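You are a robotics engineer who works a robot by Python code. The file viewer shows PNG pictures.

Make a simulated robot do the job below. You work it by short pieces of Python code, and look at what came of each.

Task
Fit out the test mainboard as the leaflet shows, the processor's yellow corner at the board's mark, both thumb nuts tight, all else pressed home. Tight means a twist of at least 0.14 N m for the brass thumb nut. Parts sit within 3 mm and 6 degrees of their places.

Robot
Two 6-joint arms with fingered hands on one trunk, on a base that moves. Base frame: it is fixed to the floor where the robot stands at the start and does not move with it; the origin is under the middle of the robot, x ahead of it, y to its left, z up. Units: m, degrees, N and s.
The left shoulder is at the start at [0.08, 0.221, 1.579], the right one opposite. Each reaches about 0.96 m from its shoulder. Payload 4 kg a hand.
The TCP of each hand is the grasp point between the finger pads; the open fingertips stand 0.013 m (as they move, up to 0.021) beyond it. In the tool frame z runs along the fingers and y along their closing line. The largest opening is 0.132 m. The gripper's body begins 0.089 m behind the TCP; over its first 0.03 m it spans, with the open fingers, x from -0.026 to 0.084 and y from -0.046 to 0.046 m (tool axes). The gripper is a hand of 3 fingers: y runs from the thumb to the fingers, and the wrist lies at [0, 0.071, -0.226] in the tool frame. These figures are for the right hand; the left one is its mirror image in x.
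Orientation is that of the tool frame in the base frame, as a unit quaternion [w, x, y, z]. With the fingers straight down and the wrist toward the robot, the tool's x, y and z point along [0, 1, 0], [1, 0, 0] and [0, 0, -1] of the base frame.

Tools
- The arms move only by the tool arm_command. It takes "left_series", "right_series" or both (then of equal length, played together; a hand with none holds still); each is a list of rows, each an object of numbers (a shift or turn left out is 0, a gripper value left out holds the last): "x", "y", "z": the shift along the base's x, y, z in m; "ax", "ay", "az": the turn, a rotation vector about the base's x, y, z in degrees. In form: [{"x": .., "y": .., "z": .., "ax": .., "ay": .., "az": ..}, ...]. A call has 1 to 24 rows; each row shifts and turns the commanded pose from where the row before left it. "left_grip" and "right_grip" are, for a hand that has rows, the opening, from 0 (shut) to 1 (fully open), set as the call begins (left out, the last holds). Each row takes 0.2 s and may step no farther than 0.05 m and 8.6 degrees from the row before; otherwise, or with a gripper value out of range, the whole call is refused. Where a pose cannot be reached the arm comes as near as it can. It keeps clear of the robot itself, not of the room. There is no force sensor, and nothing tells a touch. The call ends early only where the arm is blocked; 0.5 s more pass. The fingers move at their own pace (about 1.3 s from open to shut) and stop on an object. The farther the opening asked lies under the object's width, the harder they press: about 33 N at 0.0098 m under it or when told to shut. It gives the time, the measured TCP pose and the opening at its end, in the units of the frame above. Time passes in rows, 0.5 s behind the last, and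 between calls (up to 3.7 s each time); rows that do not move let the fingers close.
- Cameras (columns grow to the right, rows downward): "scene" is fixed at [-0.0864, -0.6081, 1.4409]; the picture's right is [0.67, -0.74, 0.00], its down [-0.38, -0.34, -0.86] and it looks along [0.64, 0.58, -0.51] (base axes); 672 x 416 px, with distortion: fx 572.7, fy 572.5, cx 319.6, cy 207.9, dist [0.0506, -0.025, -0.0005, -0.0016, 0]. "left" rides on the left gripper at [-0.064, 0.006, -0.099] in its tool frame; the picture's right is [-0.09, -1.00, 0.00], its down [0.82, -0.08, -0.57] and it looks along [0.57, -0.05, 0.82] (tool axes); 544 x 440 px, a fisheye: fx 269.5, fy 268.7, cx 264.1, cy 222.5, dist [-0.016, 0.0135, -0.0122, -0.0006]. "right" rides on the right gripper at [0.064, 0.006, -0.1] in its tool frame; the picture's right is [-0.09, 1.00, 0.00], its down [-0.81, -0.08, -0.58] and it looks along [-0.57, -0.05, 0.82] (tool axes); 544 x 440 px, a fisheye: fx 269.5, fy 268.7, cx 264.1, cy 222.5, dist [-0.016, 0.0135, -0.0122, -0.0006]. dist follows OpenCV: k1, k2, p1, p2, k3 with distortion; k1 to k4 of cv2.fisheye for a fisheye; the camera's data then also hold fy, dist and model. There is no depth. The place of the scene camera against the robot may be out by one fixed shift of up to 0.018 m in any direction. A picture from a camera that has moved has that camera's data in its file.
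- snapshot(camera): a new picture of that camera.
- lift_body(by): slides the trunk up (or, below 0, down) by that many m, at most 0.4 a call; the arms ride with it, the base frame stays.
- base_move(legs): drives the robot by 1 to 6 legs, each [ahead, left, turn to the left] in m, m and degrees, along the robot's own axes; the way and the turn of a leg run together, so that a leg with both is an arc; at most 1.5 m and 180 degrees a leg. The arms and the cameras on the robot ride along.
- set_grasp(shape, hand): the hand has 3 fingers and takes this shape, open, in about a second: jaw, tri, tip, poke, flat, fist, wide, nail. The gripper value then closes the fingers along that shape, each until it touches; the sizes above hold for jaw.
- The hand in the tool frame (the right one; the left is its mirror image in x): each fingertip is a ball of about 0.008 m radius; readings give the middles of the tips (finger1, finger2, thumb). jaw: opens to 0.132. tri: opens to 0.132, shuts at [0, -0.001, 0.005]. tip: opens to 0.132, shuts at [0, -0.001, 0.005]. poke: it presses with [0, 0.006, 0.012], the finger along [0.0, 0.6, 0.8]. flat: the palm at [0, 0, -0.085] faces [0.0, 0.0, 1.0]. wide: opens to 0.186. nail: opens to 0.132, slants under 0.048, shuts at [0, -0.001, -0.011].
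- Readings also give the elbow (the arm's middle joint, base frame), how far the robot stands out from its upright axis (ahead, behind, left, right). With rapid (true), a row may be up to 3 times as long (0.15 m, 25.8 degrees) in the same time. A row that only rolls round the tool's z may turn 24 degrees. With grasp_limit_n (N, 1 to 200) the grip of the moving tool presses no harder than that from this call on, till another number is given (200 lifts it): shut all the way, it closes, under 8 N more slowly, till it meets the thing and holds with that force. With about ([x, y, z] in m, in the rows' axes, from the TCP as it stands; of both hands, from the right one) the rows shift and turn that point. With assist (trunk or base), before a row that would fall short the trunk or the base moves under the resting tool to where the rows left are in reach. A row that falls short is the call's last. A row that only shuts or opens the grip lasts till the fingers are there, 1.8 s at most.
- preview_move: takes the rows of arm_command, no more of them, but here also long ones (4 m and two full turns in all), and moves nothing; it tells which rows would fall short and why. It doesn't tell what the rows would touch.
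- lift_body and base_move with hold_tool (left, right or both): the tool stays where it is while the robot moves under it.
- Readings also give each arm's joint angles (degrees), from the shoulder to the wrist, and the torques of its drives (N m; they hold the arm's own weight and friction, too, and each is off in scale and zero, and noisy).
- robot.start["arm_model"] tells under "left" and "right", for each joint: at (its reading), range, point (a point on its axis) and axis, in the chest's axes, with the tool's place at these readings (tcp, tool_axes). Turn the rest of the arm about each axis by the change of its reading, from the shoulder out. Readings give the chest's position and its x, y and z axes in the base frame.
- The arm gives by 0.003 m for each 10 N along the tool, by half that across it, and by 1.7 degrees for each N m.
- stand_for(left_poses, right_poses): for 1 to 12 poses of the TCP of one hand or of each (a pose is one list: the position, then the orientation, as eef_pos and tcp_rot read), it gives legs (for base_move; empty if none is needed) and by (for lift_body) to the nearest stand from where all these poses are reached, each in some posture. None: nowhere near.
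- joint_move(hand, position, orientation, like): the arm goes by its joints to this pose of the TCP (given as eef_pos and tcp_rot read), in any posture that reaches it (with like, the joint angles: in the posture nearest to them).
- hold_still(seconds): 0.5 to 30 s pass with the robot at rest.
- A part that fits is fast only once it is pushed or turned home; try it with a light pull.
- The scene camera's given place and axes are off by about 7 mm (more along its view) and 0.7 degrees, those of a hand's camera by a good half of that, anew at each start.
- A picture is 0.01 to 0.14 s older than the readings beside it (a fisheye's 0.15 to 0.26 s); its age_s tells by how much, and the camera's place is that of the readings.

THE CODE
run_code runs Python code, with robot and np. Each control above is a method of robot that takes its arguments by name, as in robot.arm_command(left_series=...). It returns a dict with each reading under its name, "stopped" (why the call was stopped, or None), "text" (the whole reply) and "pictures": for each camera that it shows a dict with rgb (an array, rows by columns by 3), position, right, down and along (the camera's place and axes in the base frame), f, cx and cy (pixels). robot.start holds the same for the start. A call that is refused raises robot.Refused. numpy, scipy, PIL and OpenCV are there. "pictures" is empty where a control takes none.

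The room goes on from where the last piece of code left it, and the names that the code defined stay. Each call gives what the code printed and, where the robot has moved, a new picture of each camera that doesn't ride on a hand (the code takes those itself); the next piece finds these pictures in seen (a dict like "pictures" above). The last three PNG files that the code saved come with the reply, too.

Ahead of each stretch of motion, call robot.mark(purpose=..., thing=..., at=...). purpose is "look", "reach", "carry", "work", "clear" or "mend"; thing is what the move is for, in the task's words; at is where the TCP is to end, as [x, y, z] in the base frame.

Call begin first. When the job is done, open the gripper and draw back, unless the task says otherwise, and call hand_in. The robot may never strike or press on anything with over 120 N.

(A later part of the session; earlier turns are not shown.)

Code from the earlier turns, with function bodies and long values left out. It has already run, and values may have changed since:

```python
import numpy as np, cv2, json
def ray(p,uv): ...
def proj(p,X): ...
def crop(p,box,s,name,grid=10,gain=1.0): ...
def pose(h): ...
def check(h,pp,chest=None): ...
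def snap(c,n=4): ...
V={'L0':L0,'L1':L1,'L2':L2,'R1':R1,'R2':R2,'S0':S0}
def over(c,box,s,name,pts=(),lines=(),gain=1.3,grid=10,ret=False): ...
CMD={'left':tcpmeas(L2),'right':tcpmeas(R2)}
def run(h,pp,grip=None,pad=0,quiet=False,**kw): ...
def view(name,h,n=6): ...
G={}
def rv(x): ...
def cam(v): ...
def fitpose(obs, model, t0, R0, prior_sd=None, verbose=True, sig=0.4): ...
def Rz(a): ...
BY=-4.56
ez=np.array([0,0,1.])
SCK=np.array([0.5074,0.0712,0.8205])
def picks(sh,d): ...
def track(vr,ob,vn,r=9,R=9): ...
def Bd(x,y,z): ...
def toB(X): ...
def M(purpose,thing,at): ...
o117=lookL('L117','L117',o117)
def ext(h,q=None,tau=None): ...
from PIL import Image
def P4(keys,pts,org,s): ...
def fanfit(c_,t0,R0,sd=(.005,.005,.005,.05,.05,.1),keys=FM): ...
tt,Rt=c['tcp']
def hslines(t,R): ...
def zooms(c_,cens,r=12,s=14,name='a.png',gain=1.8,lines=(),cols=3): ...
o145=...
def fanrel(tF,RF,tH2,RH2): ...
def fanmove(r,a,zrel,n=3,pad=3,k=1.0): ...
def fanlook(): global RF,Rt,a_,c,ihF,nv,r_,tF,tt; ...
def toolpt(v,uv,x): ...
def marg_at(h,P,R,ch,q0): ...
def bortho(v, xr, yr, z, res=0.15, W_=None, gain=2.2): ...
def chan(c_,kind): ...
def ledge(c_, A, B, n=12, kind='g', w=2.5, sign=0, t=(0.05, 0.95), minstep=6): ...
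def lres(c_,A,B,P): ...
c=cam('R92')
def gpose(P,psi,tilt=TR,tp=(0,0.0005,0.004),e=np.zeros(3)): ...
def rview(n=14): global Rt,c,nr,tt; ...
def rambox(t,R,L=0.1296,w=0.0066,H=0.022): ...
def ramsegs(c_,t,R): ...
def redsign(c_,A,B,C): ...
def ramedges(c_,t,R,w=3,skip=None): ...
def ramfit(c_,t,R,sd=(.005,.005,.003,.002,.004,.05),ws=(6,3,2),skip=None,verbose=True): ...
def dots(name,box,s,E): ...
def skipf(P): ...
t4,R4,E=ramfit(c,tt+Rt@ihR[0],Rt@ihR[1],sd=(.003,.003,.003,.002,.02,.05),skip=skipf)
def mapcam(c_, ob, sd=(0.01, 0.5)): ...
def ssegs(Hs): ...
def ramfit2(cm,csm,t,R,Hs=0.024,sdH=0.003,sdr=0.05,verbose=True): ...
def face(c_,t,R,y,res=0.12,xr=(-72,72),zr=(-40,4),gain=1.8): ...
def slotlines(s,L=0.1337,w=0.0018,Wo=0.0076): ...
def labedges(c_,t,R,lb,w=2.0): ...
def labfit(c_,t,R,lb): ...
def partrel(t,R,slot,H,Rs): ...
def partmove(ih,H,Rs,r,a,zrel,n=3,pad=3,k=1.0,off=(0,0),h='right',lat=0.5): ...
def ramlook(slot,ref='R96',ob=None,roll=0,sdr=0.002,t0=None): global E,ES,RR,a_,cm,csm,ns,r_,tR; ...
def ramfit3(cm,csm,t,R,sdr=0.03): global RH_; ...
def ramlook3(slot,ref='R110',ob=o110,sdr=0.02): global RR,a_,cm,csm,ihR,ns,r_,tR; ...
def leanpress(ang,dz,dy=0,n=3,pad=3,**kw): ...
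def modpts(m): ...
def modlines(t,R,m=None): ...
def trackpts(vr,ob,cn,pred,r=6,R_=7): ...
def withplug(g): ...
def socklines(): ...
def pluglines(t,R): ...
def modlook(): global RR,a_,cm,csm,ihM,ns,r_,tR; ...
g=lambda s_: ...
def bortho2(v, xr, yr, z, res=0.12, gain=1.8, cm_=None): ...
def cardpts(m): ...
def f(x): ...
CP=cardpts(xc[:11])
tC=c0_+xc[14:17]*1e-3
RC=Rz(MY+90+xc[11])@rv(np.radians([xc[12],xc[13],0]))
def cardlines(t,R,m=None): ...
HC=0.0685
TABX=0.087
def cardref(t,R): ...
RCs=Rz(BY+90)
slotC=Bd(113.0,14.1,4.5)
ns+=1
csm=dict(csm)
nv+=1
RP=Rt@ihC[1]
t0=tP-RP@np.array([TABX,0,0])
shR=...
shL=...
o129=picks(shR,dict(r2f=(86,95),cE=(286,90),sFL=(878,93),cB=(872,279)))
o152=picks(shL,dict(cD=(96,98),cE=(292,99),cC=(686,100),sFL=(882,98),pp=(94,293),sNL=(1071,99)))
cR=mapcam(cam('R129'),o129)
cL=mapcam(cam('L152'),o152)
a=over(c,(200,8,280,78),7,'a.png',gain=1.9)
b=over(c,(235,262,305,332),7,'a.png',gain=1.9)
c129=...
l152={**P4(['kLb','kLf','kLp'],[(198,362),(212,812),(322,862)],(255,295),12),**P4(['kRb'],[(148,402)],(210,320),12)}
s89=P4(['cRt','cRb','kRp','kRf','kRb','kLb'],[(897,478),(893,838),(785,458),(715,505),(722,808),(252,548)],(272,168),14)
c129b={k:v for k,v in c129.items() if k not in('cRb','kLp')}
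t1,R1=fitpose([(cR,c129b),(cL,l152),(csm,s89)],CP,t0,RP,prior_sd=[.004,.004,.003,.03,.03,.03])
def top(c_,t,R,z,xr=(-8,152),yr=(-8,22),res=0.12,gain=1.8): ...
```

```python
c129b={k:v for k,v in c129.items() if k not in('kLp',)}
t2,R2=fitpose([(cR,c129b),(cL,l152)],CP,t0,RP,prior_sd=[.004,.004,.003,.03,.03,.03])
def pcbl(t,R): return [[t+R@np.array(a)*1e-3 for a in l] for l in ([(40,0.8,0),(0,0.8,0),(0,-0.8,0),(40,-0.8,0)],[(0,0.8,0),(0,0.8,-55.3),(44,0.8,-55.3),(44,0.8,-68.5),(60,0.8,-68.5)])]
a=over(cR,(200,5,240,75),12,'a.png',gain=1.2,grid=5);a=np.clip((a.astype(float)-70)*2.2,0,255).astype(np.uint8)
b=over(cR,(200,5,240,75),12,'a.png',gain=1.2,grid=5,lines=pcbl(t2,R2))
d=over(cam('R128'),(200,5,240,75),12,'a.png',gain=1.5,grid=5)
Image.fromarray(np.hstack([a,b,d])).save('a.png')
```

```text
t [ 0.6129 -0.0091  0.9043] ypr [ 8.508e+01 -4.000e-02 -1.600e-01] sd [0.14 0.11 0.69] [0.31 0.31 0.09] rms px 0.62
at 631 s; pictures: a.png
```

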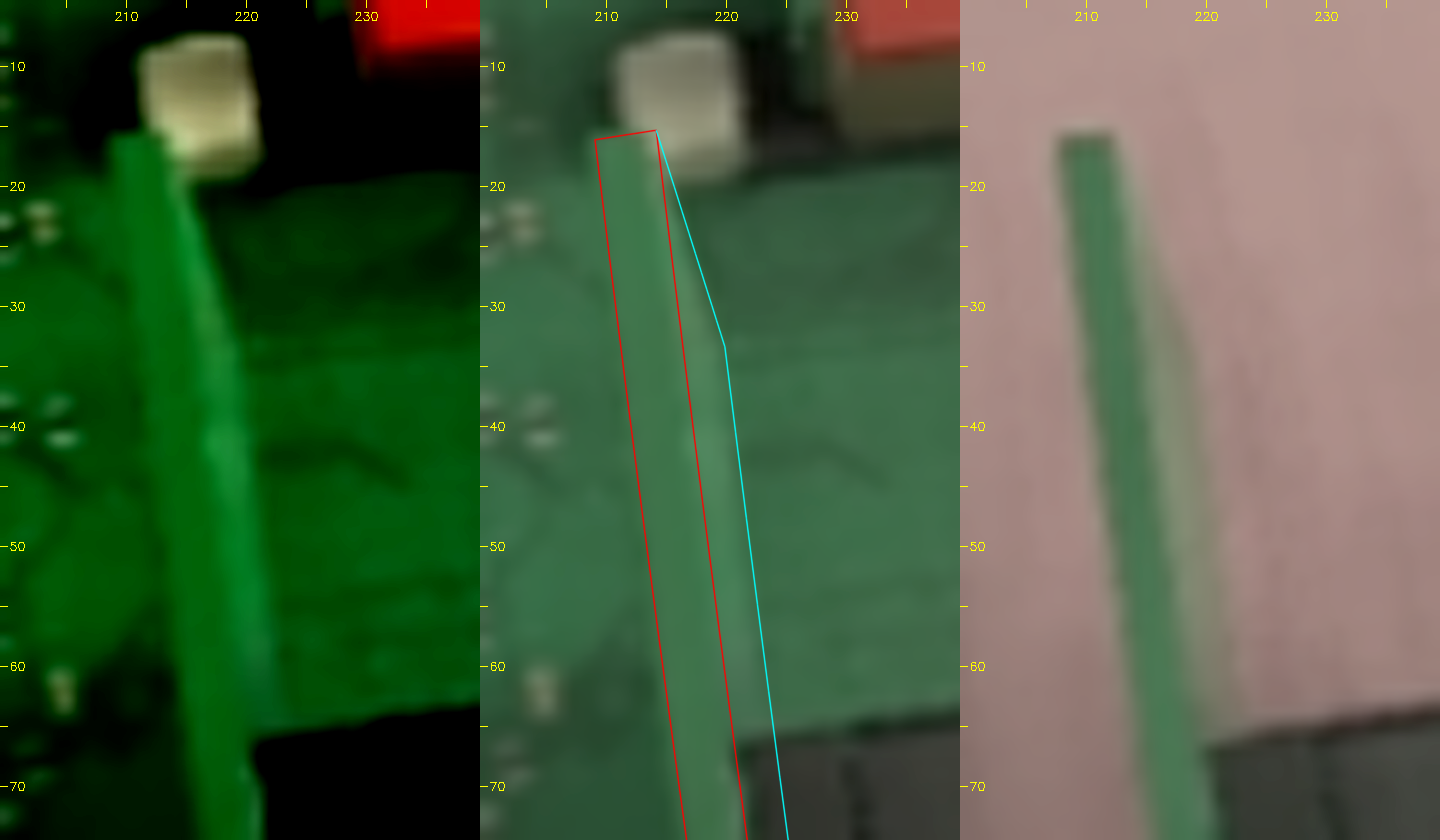

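```python
r=np.array([1.25,0.5,10.9])*1e-3;a=np.array([-0.25,0,-0.33])
RC3=RCs@rv(np.radians(a));ref3=slotC+RCs@r+RC3@ez*HC;t3=ref3-RC3@np.array([TABX,0,0])
tm,Rm=cR['tcp'];ihC=(Rm.T@(ref3-tm),Rm.T@RC3);print(ihC[0]*1e3)
M('carry','graphics card',pose('right')[0]-ez*0.009)
partmove(ihC,HC,RCs,r,a,0.0016)
def cardlook(show=True):
    global vR,vL,cR,cL,ns,nv,csm,t4,R4,oR,oL
    vR=rview(20);vL='L%d'%nv;nv+=1;view(vL,'left',20)
    s='S%d'%ns;ns+=1;V[s]=snap('scene',24);csm=dict(csm);csm['rgb']=V[s]['rgb']
    oR=track('R129',o129,vR,r=6,R=6);oL=track('L152',{k:v for k,v in o152.items() if k!='pp'},vL,r=6,R=4)
    cR=mapcam(cam(vR),oR);cL=mapcam(cam(vL),oL);print(vR,cR['res'],vL,cL['res'],s)
    tm,Rm=cR['tcp'];R4=Rm@ihC[1];ref=tm+Rm@ihC[0];t4=ref-R4@np.array([TABX,0,0]);partrel(ref,R4,slotC,HC,RCs)
    print('ext',ext('right')[0],'true-CMD',((tm-CMD['right'][0])*1e3).round(1))
    if show:
        over(cR,(180,0,460,340),3,'a.png',gain=1.5,lines=cardlines(t4,R4))
        crop(cL,(225,285,315,365),12,'b.png',gain=2.0,grid=5)
        crop(csm,(272,175,342,245),14,'c.png',gain=1.9,grid=5)
cardlook()
```

```text
[-6.45854399 -5.30230721 -9.14368206]
right t632.1 at [0.6147 0.0695 0.8867] err mm [ 3.5 -0.5 -0.7] deg [-0.29 -0.12 -0.06] w 0.0137 q [-43.8, 8.8, 0.0, 70.7, -29.0, -59.2, -121.1] tau [-1.29, 8.87, -2.59, 10.4, -0.35, 0.33, 0.37] stopped None
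R130 [[0.0116, 0.0146, 0.005], [-0.0116, 0.0137, 0.005], [0.0011, -0.0128, 0.0032]]
R130 {'r2f': [0.0, -0.0], 'sFL': [-0.0, 0.0]} L153 {'cD': [-0.1, 0.2], 'cE': [-0.1, 0.1], 'cC': [0.0, -0.1], 'sFL': [0.1, -0.2], 'sNL': [0.1, 0.0]} S90
bottom rel slot mm [-0.88 -0.87  1.27] rot [-0.28 -0.07 -0.22]
ext [-2.14 -1.01  3.8   0.21 -0.31  0.03] true-CMD [ 3.6 -0.7 -1.1]
at 632 s; pictures: scene, a.png, b.png, c.png
```

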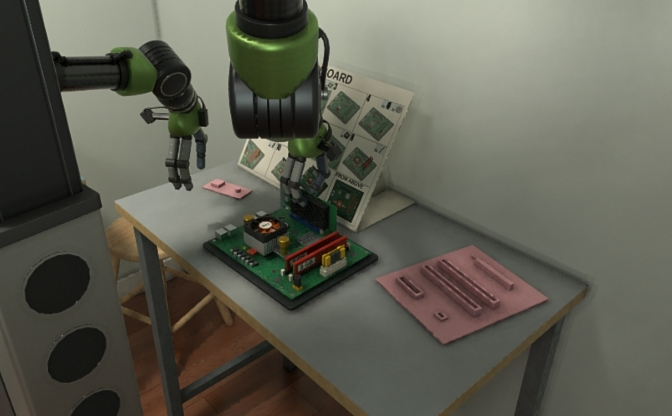

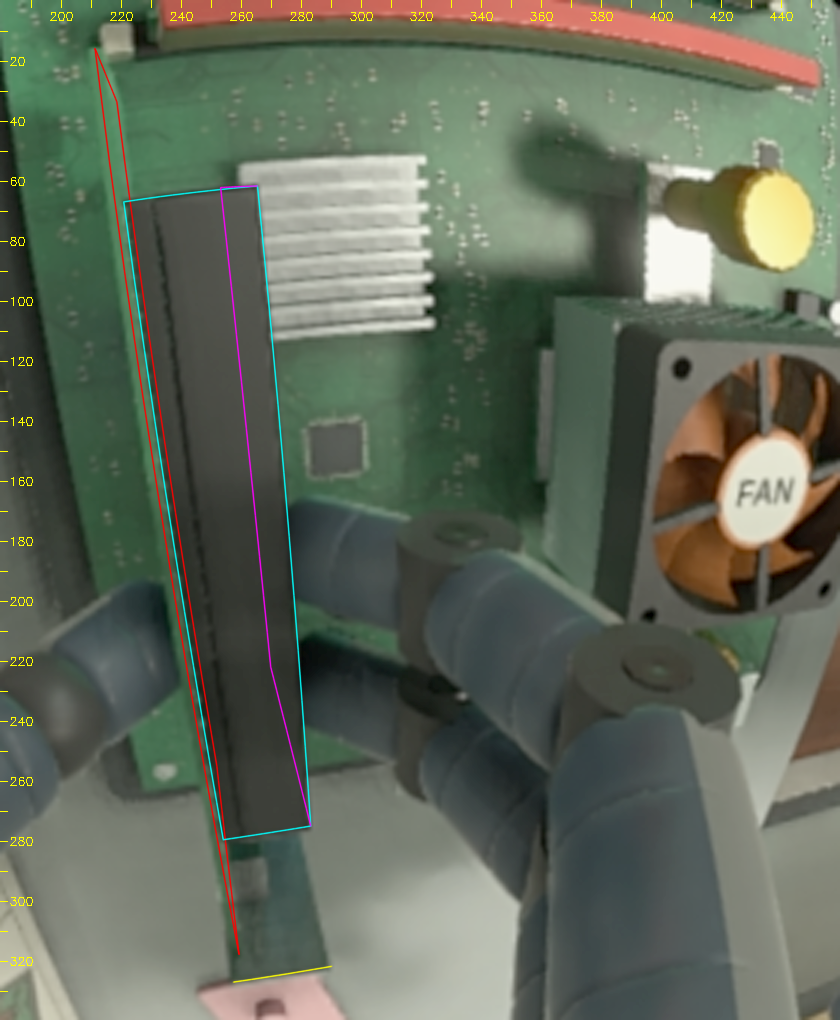

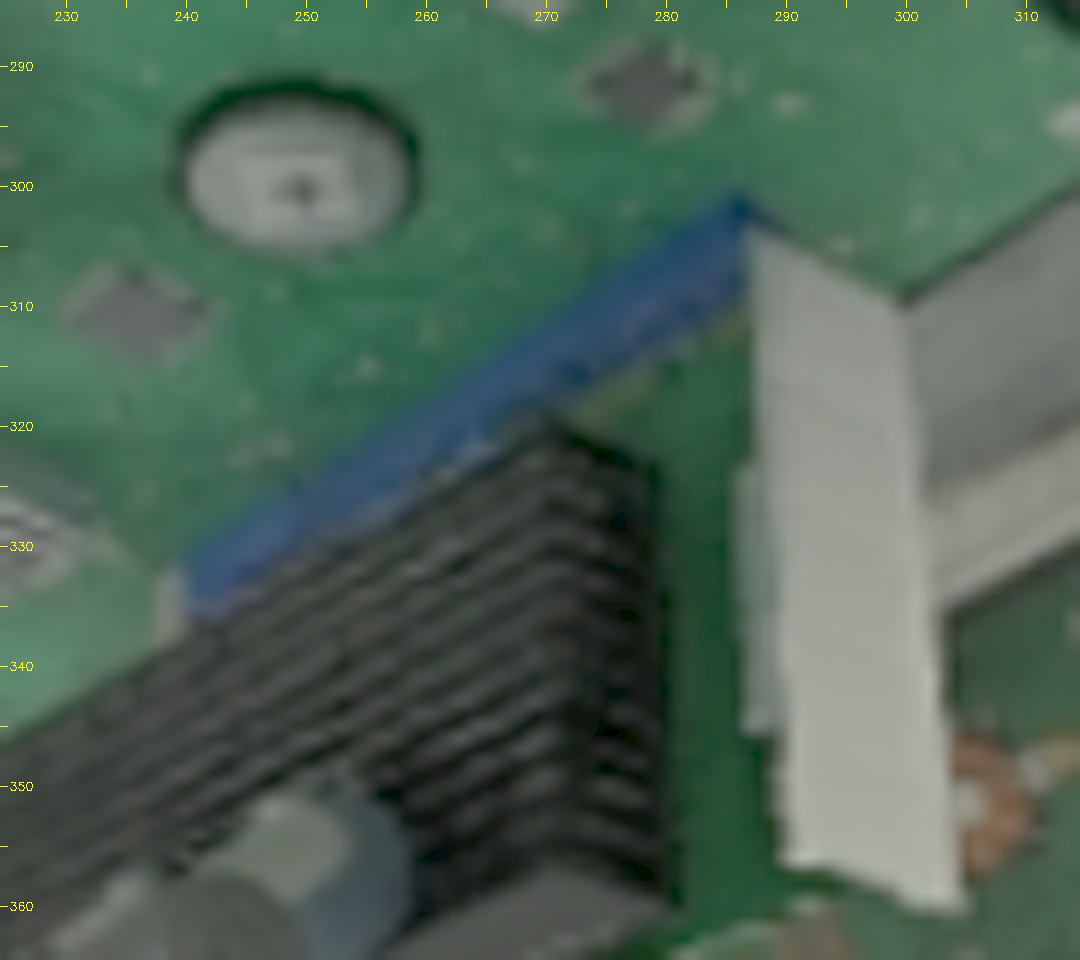

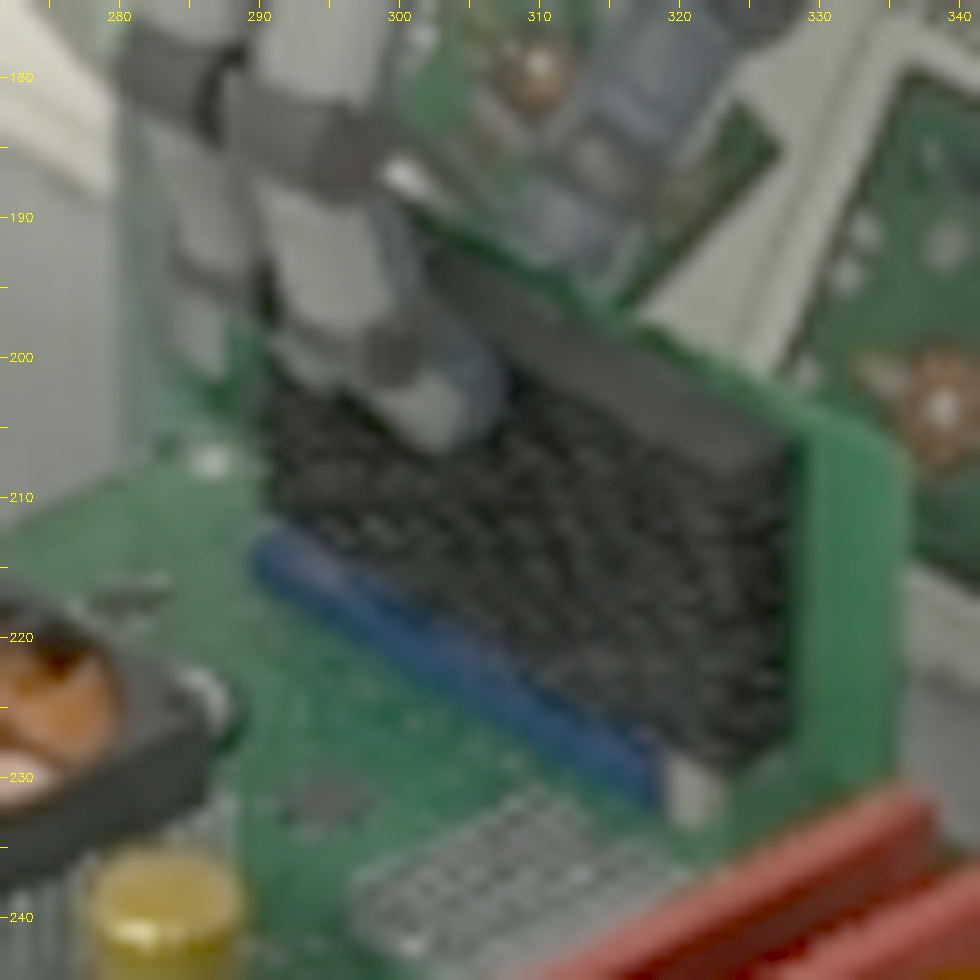

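```python
cR129=mapcam(cam('R129'),o129)
ZB=-2.6
def orth(c_,xy,z,half=7,res=0.35):
    xs=np.arange(-half,half+1e-6,res);X,Y=np.meshgrid(xy[0]+xs,xy[1]+xs);P=SCK+(np.c_[X.ravel(),Y.ravel(),np.full(X.size,z)]*1e-3)@Rz(BY).T
    m=proj(c_,P).reshape(*X.shape,2).astype(np.float32);return cv2.remap(c_['rgb'].astype(np.float32).mean(2),m[...,0],m[...,1],cv2.INTER_CUBIC)
def texcam(cref,cn,pts,half=6,S=3.5,res=0.35,thr=0.7):
    ob={}
    for i,(x,y,z) in enumerate(pts):
        T=orth(cref,(x,y),z,half,res);Sx=orth(cn,(x,y),z,half+S,res);hp=lambda A:A-cv2.GaussianBlur(A,(0,0),6)
        m=cv2.matchTemplate(hp(Sx),hp(T),cv2.TM_CCOEFF_NORMED);j,k=np.unravel_index(m.argmax(),m.shape);n=(m.shape[0]-1)/2
        if m.max()<thr or not(0<k<m.shape[1]-1 and 0<j<m.shape[0]-1): continue
        dx=0.5*(m[j,k-1]-m[j,k+1])/(m[j,k-1]-2*m[j,k]+m[j,k+1]);dy=0.5*(m[j-1,k]-m[j+1,k])/(m[j-1,k]-2*m[j,k]+m[j+1,k])
        key='_x%d'%i;G[key]=Bd(x,y,z);ob[key]=proj(cn,Bd(x+(k-n+dx)*res,y+(j-n+dy)*res,z)[None])[0]
    d=mapcam(cn,ob)
    for k in ob: G.pop(k)
    return d
pl=lambda uv,z=ZB:tuple(toB((lambda d:cR129['position']+d*((Bd(0,0,z)[2]-cR129['position'][2])/d[2]))(ray(cR129,np.array([uv],float))[0]))[0])
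TX=[pl(uv) for uv in[(201,24),(200,66),(252,36),(270,36),(290,30),(315,38),(325,70),(330,120),(365,36),(397,42),(210,140),(215,172),(205,100)]]+[tuple(toB(G[k])[0]) for k in('cE','sFL')]
print(np.round(TX))
cR=texcam(cR129,cam(vR),TX);print(cR['res'])
tm,Rm=cR['tcp'];R4=Rm@ihC[1];ref=tm+Rm@ihC[0];t4=ref-R4@np.array([TABX,0,0]);partrel(ref,R4,slotC,HC,RCs)
a=over(cR,(200,5,240,75),10,'a.png',gain=1.2,grid=5,lines=pcbl(t4,R4));b=over(cR,(240,262,310,332),10,'a.png',gain=1.7,grid=5,lines=pcbl(t4,R4)+cardlines(t4,R4));Image.fromarray(np.hstack([a,b])).save('a.png')
Image.fromarray(np.vstack([face(mapcam(cam('L152'),o152),t3,RC3,0.8,res=0.06,xr=(90,150),zr=(-85,-50),gain=2.0),face(cL,t4,R4,0.8,res=0.06,xr=(90,150),zr=(-85,-50),gain=2.0)])).save('b.png')
```

```text
[[122. -84.  -3.]
 [126. -56.  -3.]
 [ 92. -71.  -3.]
 [ 81. -70.  -3.]
 [ 68. -73.  -3.]
 [ 52. -67.  -3.]
 [ 47. -45.  -3.]
 [ 45.  -9.  -3.]
 [ 16. -70.  -3.]
 [-10. -68.  -3.]
 [128.  -5.  -3.]
 [129.  19.  -3.]
 [127. -33.  -3.]
 [ 77.   4.  -2.]
 [128.  89.  -2.]]
{'_x0': [0.1, 0.1], '_x1': [-0.1, -0.1], '_x2': [-0.1, -0.0], '_x3': [0.0, -0.0], '_x4': [0.1, -0.1], '_x5': [0.1, 0.1], '_x6': [-0.0, 0.0], '_x7': [0.0, 0.1], '_x8': [-0.1, 0.1], '_x12': [-0.1, -0.1], '_x14': [0.1, -0.0]}
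bottom rel slot mm [-0.87 -1.01  1.33] rot [-0.24 -0.04 -0.36]
at 632 s; pictures: a.png, b.png
```

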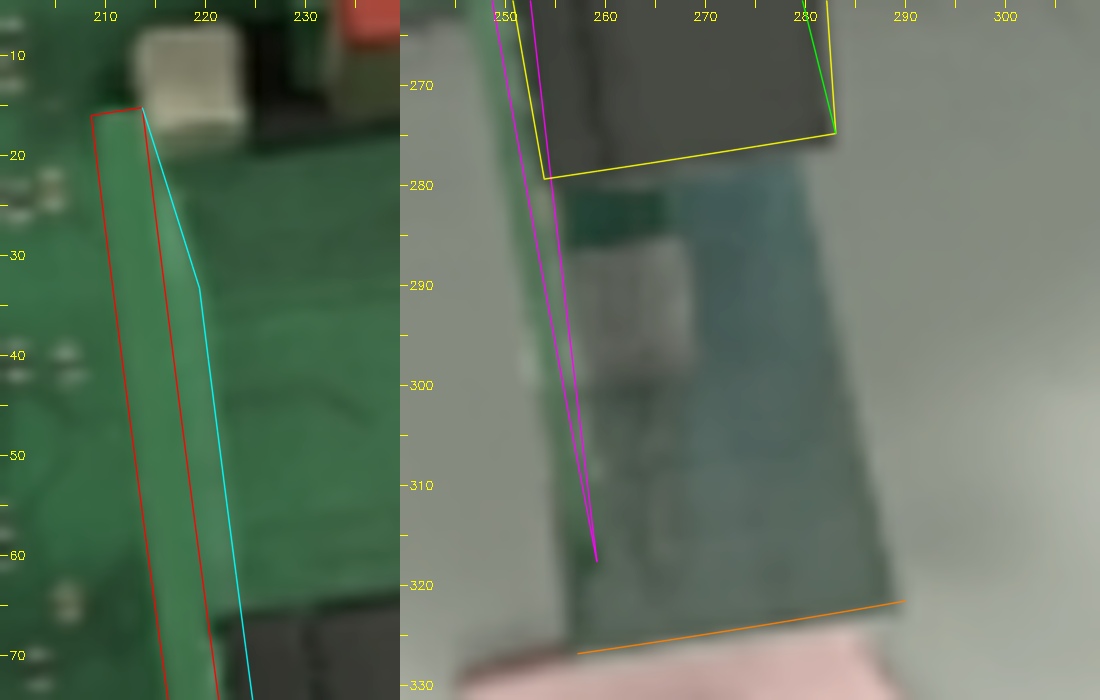

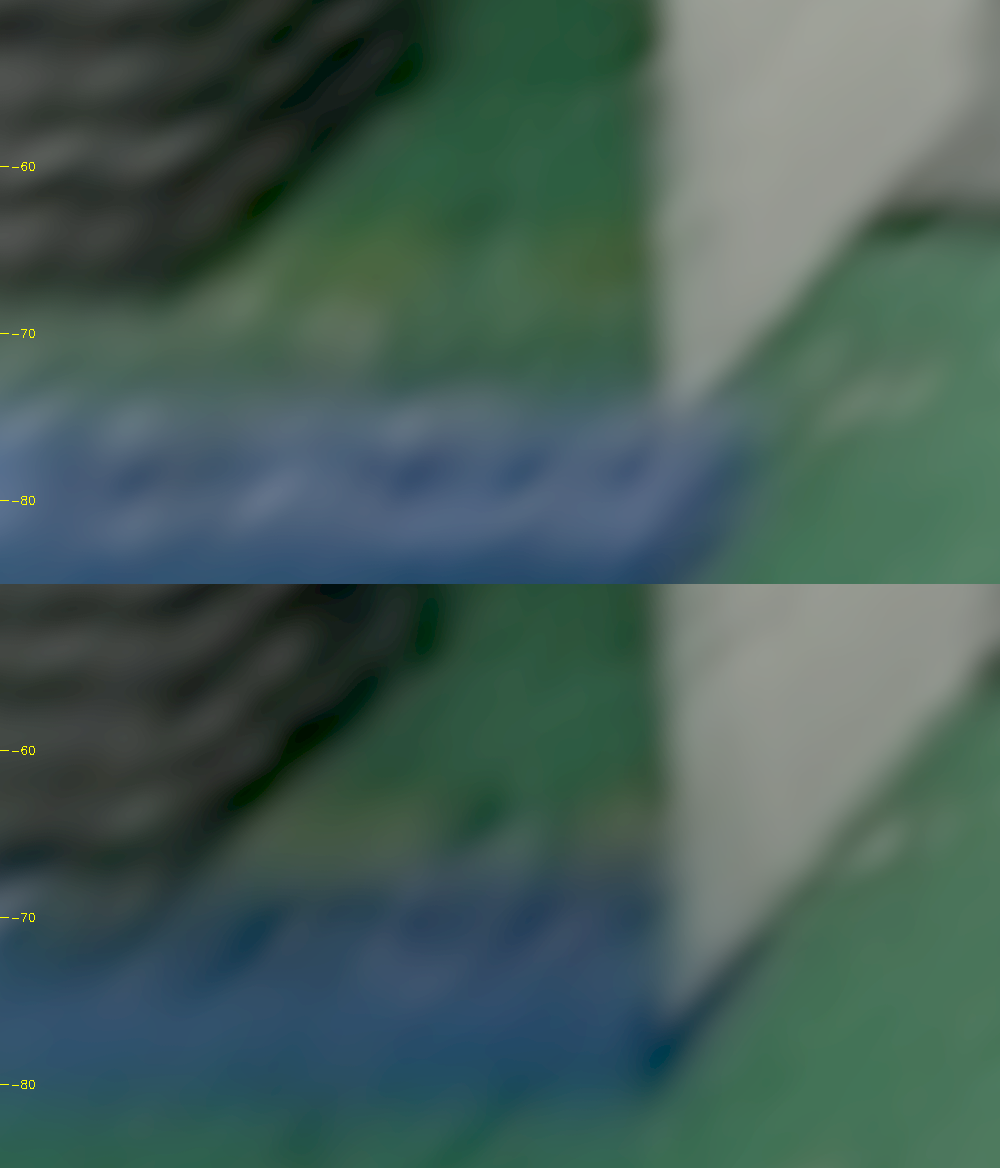

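```python
def cardlook(show=True):
    global vR,vL,cR,cL,ns,nv,csm,t4,R4,oL,rr,aa
    vR=rview(20);vL='L%d'%nv;nv+=1;view(vL,'left',20)
    s='S%d'%ns;ns+=1;V[s]=snap('scene',24);csm=dict(csm);csm['rgb']=V[s]['rgb']
    oL=track('L152',{k:v for k,v in o152.items() if k!='pp'},vL,r=6,R=4)
    cR=texcam(cR129,cam(vR),TX,S=5);cL=mapcam(cam(vL),oL);print(vR,len(cR['res']),np.abs(list(cR['res'].values())).max(),vL,len(oL),s)
    tm,Rm=cR['tcp'];R4=Rm@ihC[1];ref=tm+Rm@ihC[0];t4=ref-R4@np.array([TABX,0,0]);print('if not slipped:',end=' ');partrel(ref,R4,slotC,HC,RCs)
    oc=trackpts('R129',{k:c129[k] for k in('cRt','kRp','kRf','kLp','kLf')},cR,c129,r=6,R_=9);print({k:(oc[k]-c129[k]).round(1).tolist() for k in oc})
    print('ext',ext('right')[0],'true-CMD',((tm-CMD['right'][0])*1e3).round(1))
    if show:
        a=over(cR,(195,5,275,75),8,'a.png',gain=1.3,grid=5,lines=pcbl(t4,R4)+cardlines(t4,R4)[1:2]);b=over(cR,(235,262,305,332),8,'a.png',gain=1.7,grid=5,lines=pcbl(t4,R4)+cardlines(t4,R4));Image.fromarray(np.hstack([a,b])).save('a.png')
        over(cL,(215,285,315,385),10,'b.png',gain=2.0,grid=5,lines=cardlines(t4,R4)[1:3])
        over(csm,(272,175,342,245),13,'c.png',gain=1.9,grid=5,lines=cardlines(t4,R4)[:3])
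M('carry','graphics card',pose('right')[0]-ez*0.003)
partmove(ihC,HC,RCs,np.array([-0.8,-1.05,1.3])*1e-3,np.array([-0.24,0,-0.38]),-0.0017,n=4,lat=0.9)
cardlook()
```

```text
right t633.6 at [0.6133 0.071  0.8848] err mm [2.8 0.1 0.4] deg [ 0.21 -0.05 -0.07] w 0.0139 q [-43.7, 9.0, 0.0, 70.1, -28.3, -58.4, -121.7] tau [-0.88, 8.06, -2.3, 8.85, -0.22, 0.18, 0.34] stopped None
Traceback (most recent call last):
  File "code468", line 9, in rview
    v='R%d'%nr;nr+=1;view(v,'right',n);c=cam(v);tt,Rt=c['tcp'];print(v,c['st']['right_fingertips']);return v
                                         ~~~^^^
  File "code18", line 40, in cam
    p=V[v];h=p['cam'];return camx(p,G['he_'+h],G.get('dv_'+v,Z6),G['off_'+h]+(G['odo'] if v in PRE else 0))
                             ~~~~^^^^^^^^^^^^^^^^^^^^^^^^^^^^^^^^^^^^^^^^^^^^^^^^^^^^^^^^^^^^^^^^^^^^^^^^^^
  File "code18", line 32, in camx
    if 'tm' not in p: p['tm']=tcpmeas(p)
                              ~~~~~~~^^^
  File "code14", line 26, in tcpmeas
    R2_=orth(camR(p))@NOM[h][1].T;Rm=orth(R1_+R2_);p2=p['position']-Rm@NOM[h][0]
        ~~~~^^^^^^^^^
TypeError: orth() missing 2 required positional arguments: 'xy' and 'z'
at 634 s; pictures: scene
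```

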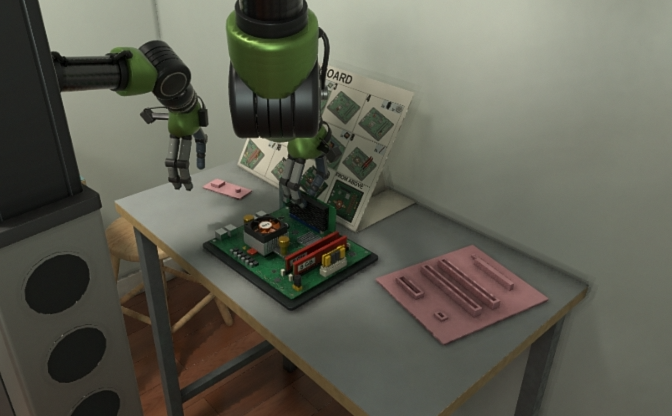

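```python
bpatch=orth
def orth(R):
    u,_,vt=np.linalg.svd(R);return u@vt
def texcam(cref,cn,pts,half=6,S=3.5,res=0.35,thr=0.7):
    ob={}
    for i,(x,y,z) in enumerate(pts):
        T=bpatch(cref,(x,y),z,half,res);Sx=bpatch(cn,(x,y),z,half+S,res);hp=lambda A:A-cv2.GaussianBlur(A,(0,0),6)
        m=cv2.matchTemplate(hp(Sx),hp(T),cv2.TM_CCOEFF_NORMED);j,k=np.unravel_index(m.argmax(),m.shape);n=(m.shape[0]-1)/2
        if m.max()<thr or not(0<k<m.shape[1]-1 and 0<j<m.shape[0]-1): continue
        dx=0.5*(m[j,k-1]-m[j,k+1])/(m[j,k-1]-2*m[j,k]+m[j,k+1]);dy=0.5*(m[j-1,k]-m[j+1,k])/(m[j-1,k]-2*m[j,k]+m[j+1,k])
        key='_x%d'%i;G[key]=Bd(x,y,z);ob[key]=proj(cn,Bd(x+(k-n+dx)*res,y+(j-n+dy)*res,z)[None])[0]
    d=mapcam(cn,ob)
    for k in ob: G.pop(k)
    return d
cardlook()
```

```text
R132 [[0.0116, 0.0146, 0.005], [-0.0116, 0.0137, 0.005], [0.0011, -0.0128, 0.0032]]
R132 11 0.4 L154 5 S91
if not slipped: bottom rel slot mm [ 0.8   0.72 -1.3 ] rot [ 0.13 -0.39  0.27]
{'cRt': [0.1, -3.7], 'kRp': [-0.0, -1.1], 'kRf': [0.1, 0.3], 'kLp': [-0.7, -0.6], 'kLf': [-0.3, 0.6]}
ext [-1.17 -1.01  0.22  0.16 -0.11  0.02] true-CMD [ 3.3 -0.2 -0.7]
at 634 s; pictures: a.png, b.png, c.png
```

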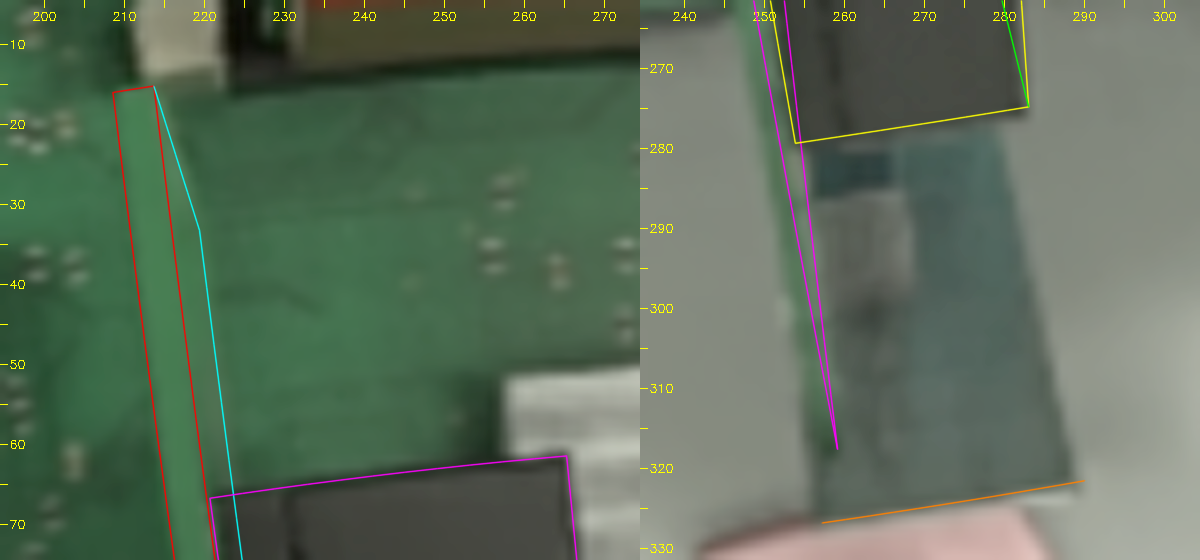

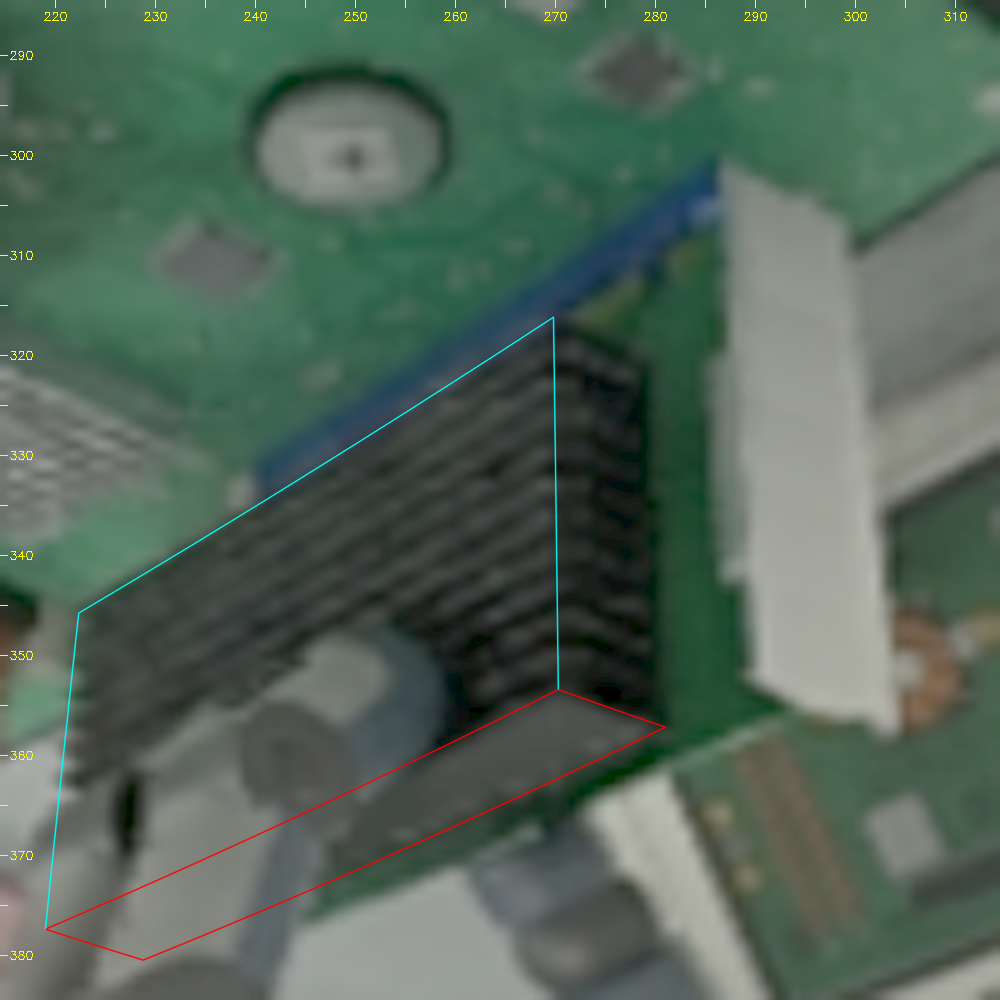

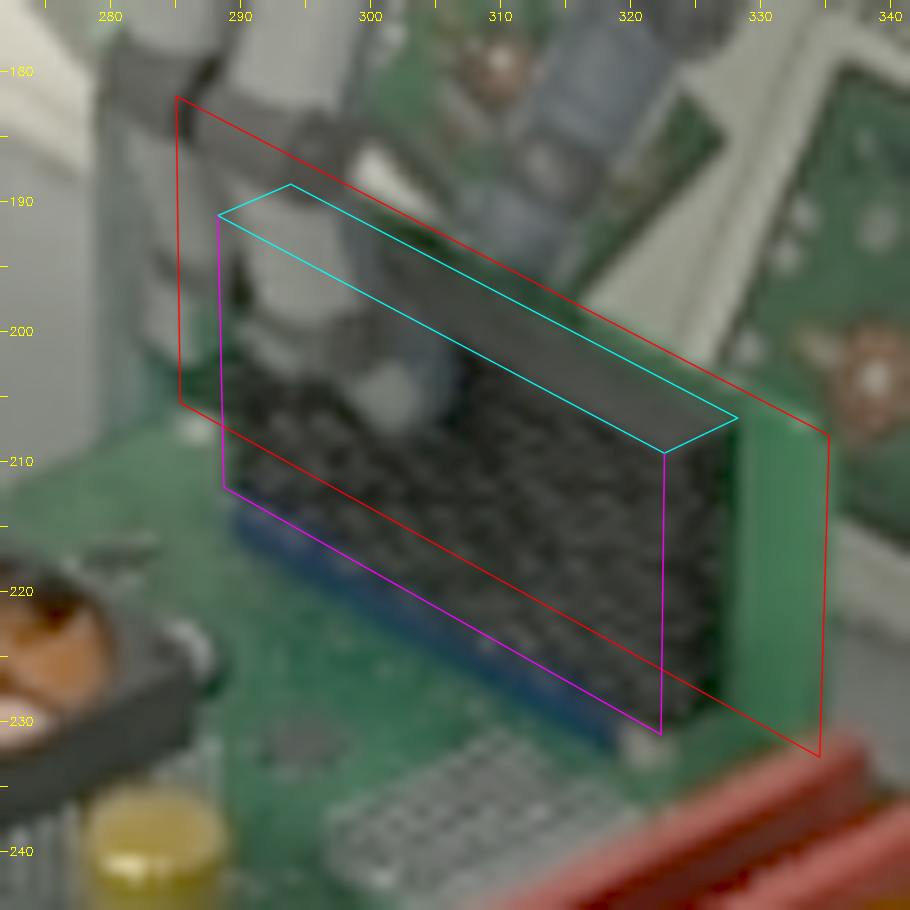

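```python
def cardpress(dz,dy=0,dx=0,n=3,pad=3,rot=(0,0,0),**kw):
    p,R=CMD['right'];piv=p+R@np.array([0,0.0,0.0042]);pp=[(p,R)]
    for i in range(1,n+1):
        Q=rv(np.radians(RCs@np.array(rot,float)*i/n));pp.append((piv+Q@(p-piv)+RCs@np.array([dx,dy,dz])*i/n,Q@R))
    assert min(check('right',pp)[0])>=2
    run('right',pp,pad=pad,**kw)
M('work','graphics card',pose('right')[0]-ez*0.006)
cardpress(-0.0035)
cardlook()
```

```text
right t634.9 at [0.6142 0.0695 0.8802] err mm [ 3.7 -1.4 -0.7] deg [ 0.21 -0.22  0.02] w 0.0141 q [-43.7, 9.0, 0.0, 69.5, -28.5, -57.7, -121.3] tau [-1.92, 8.04, -2.69, 7.81, 0.15, 0.53, 0.48] stopped None
R133 [[0.0116, 0.0146, 0.005], [-0.0115, 0.0142, 0.0035], [0.0011, -0.0128, 0.0032]]
R133 11 0.3 L155 3 S92
if not slipped: bottom rel slot mm [ 0.36  0.7  -4.15] rot [ 0.   -0.6   0.28]
{'cRt': [0.0, -3.9], 'kRp': [0.7, -1.3], 'kRf': [-0.5, -0.6], 'kLp': [-1.2, 3.3], 'kLf': [-0.6, 3.1]}
ext [-0.68  1.88 -3.82  0.   -0.09  0.06] true-CMD [ 3.2 -0.8 -0.1]
at 635 s; pictures: scene, a.png, b.png, c.png
```

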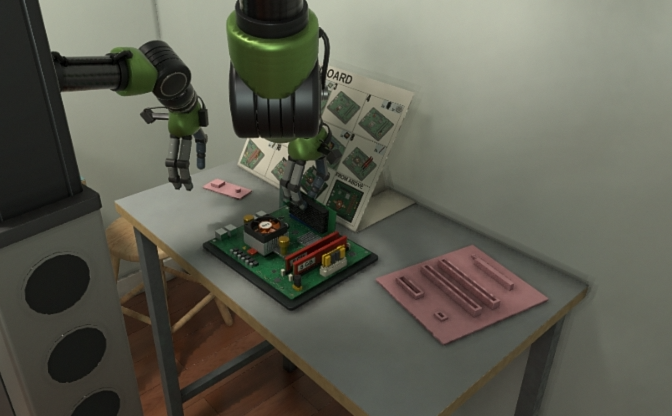

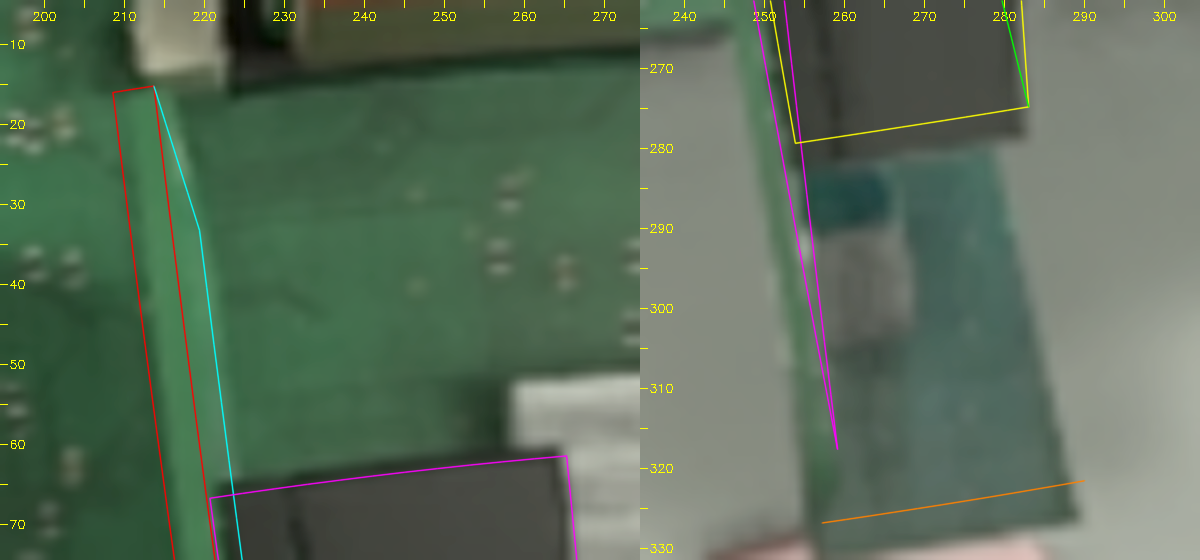

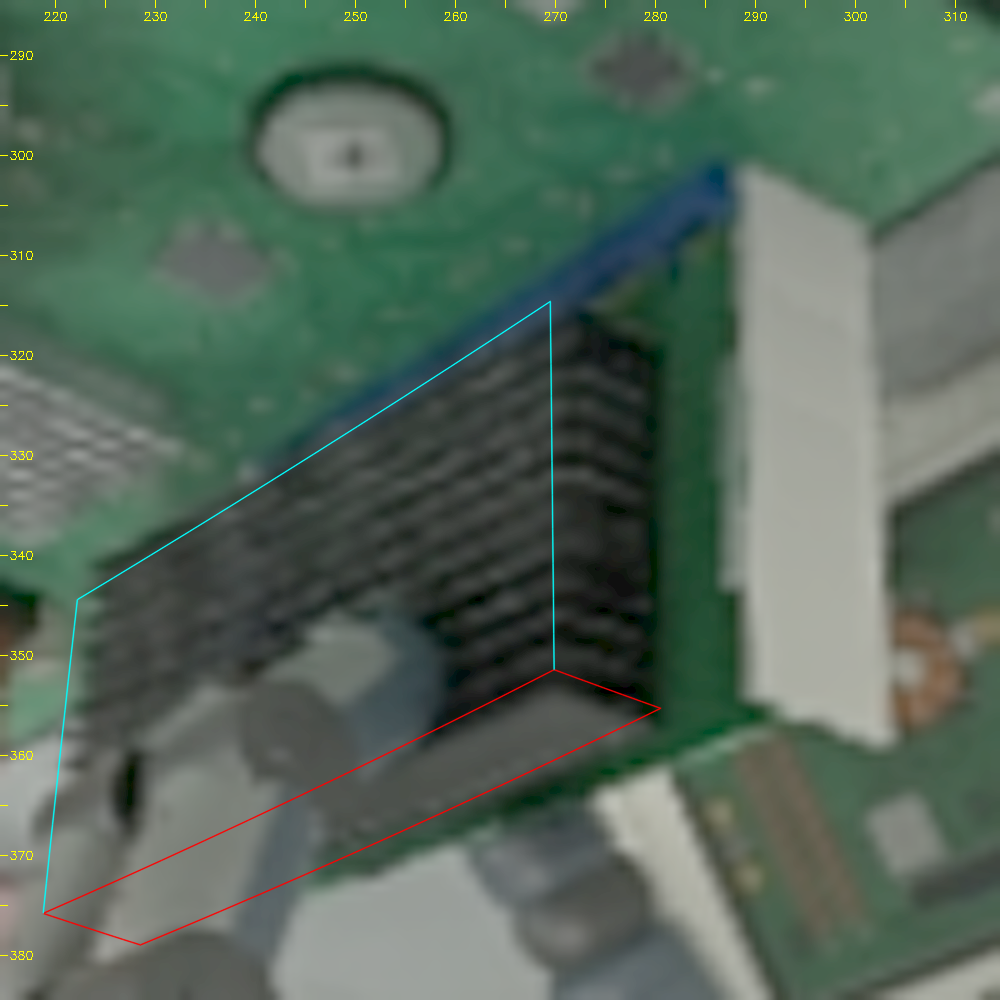

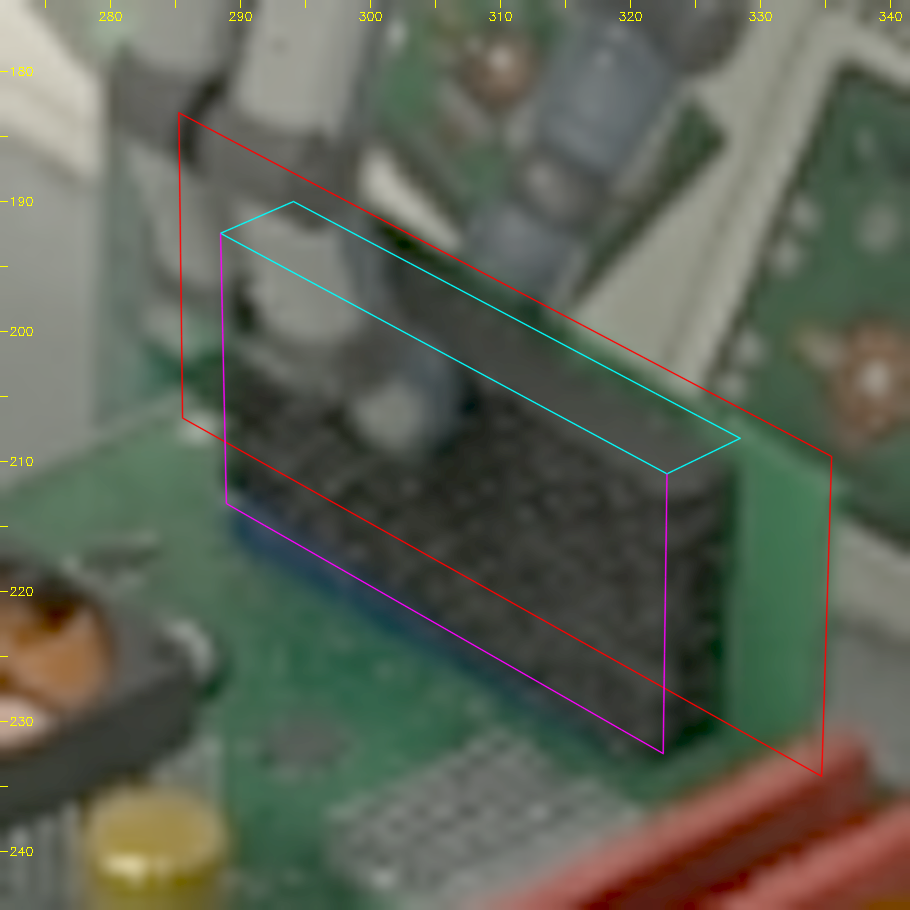

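```python
c133={**P4(['kRp','kRf'],[(218,487),(562,448)],(195,5),8),**P4(['kLp','kLf','bB','bF'],[(170,165),(385,135),(172,555),(440,520)],(235,262),8)}
l155=P4(['kLb','kLf','kLp','kRb'],[(570,310),(548,687),(660,725),(95,565)],(215,285),10)
# remove the picks' own bias as seen in the hover
bR={k:c129[k]-proj(cR129,(t3+RC3@CP[k])[None])[0] for k in c129};cL152=mapcam(cam('L152'),o152);bL={k:l152[k]-proj(cL152,(t3+RC3@CP[k])[None])[0] for k in l152}
t5,R5=fitpose([(cR,{k:v-bR[k] for k,v in c133.items()}),(cL,{k:v-bL[k] for k,v in l155.items()})],CP,t4,R4,prior_sd=[.004,.004,.004,.06,.06,.06])
partrel(cardref(t5,R5),R5,slotC,HC,RCs)
for x in(44.5,118.5,129.3): print(x,toB(t5+R5@np.array([x,0,-68.5])*1e-3)[0].round(1))
a=over(cR,(195,5,275,75),8,'a.png',gain=1.3,grid=5,lines=pcbl(t5,R5)+cardlines(t5,R5)[1:2]);b=over(cR,(235,267,305,337),8,'a.png',gain=1.7,grid=5,lines=pcbl(t5,R5)+cardlines(t5,R5));Image.fromarray(np.hstack([a,b])).save('a.png')
ims=[]
for v in('L152','L153','L154','L155'):
    view_=cam(v);crop(view_,(262,295,298,327),14,'b.png',gain=2.0,grid=5);ims.append(np.array(Image.open('b.png')))
Image.fromarray(np.vstack([np.hstack(ims[:2]),np.hstack(ims[2:])])).save('b.png')
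Image.fromarray(np.vstack([bortho2('L145',(103,123),(-45,70),4.5,res=0.09,cm_=mapcam(cam('L145'),o145)),bortho2('L137',(103,123),(-45,70),4.5,res=0.09),bortho2('L47',(103,123),(-45,70),4.5,res=0.09),bortho2('L117',(103,123),(-45,70),4.5,res=0.09,cm_=mapcam(cam('L117'),o117))])).save('c.png')
```

```text
t [ 0.6137 -0.0114  0.8839] ypr [85.32 -3.87  0.86] sd [0.14 0.12 0.57] [0.29 0.54 0.1 ] rms px 0.49
bottom rel slot mm [ 3.42  1.29 -3.57] rot [ 0.86 -3.87 -0.09]
44.5 [111.6 -24.9  -1.9]
118.5 [111.8  49.    3.1]
129.3 [111.8  59.7   3.8]
at 635 s; pictures: a.png, b.png, c.png
```

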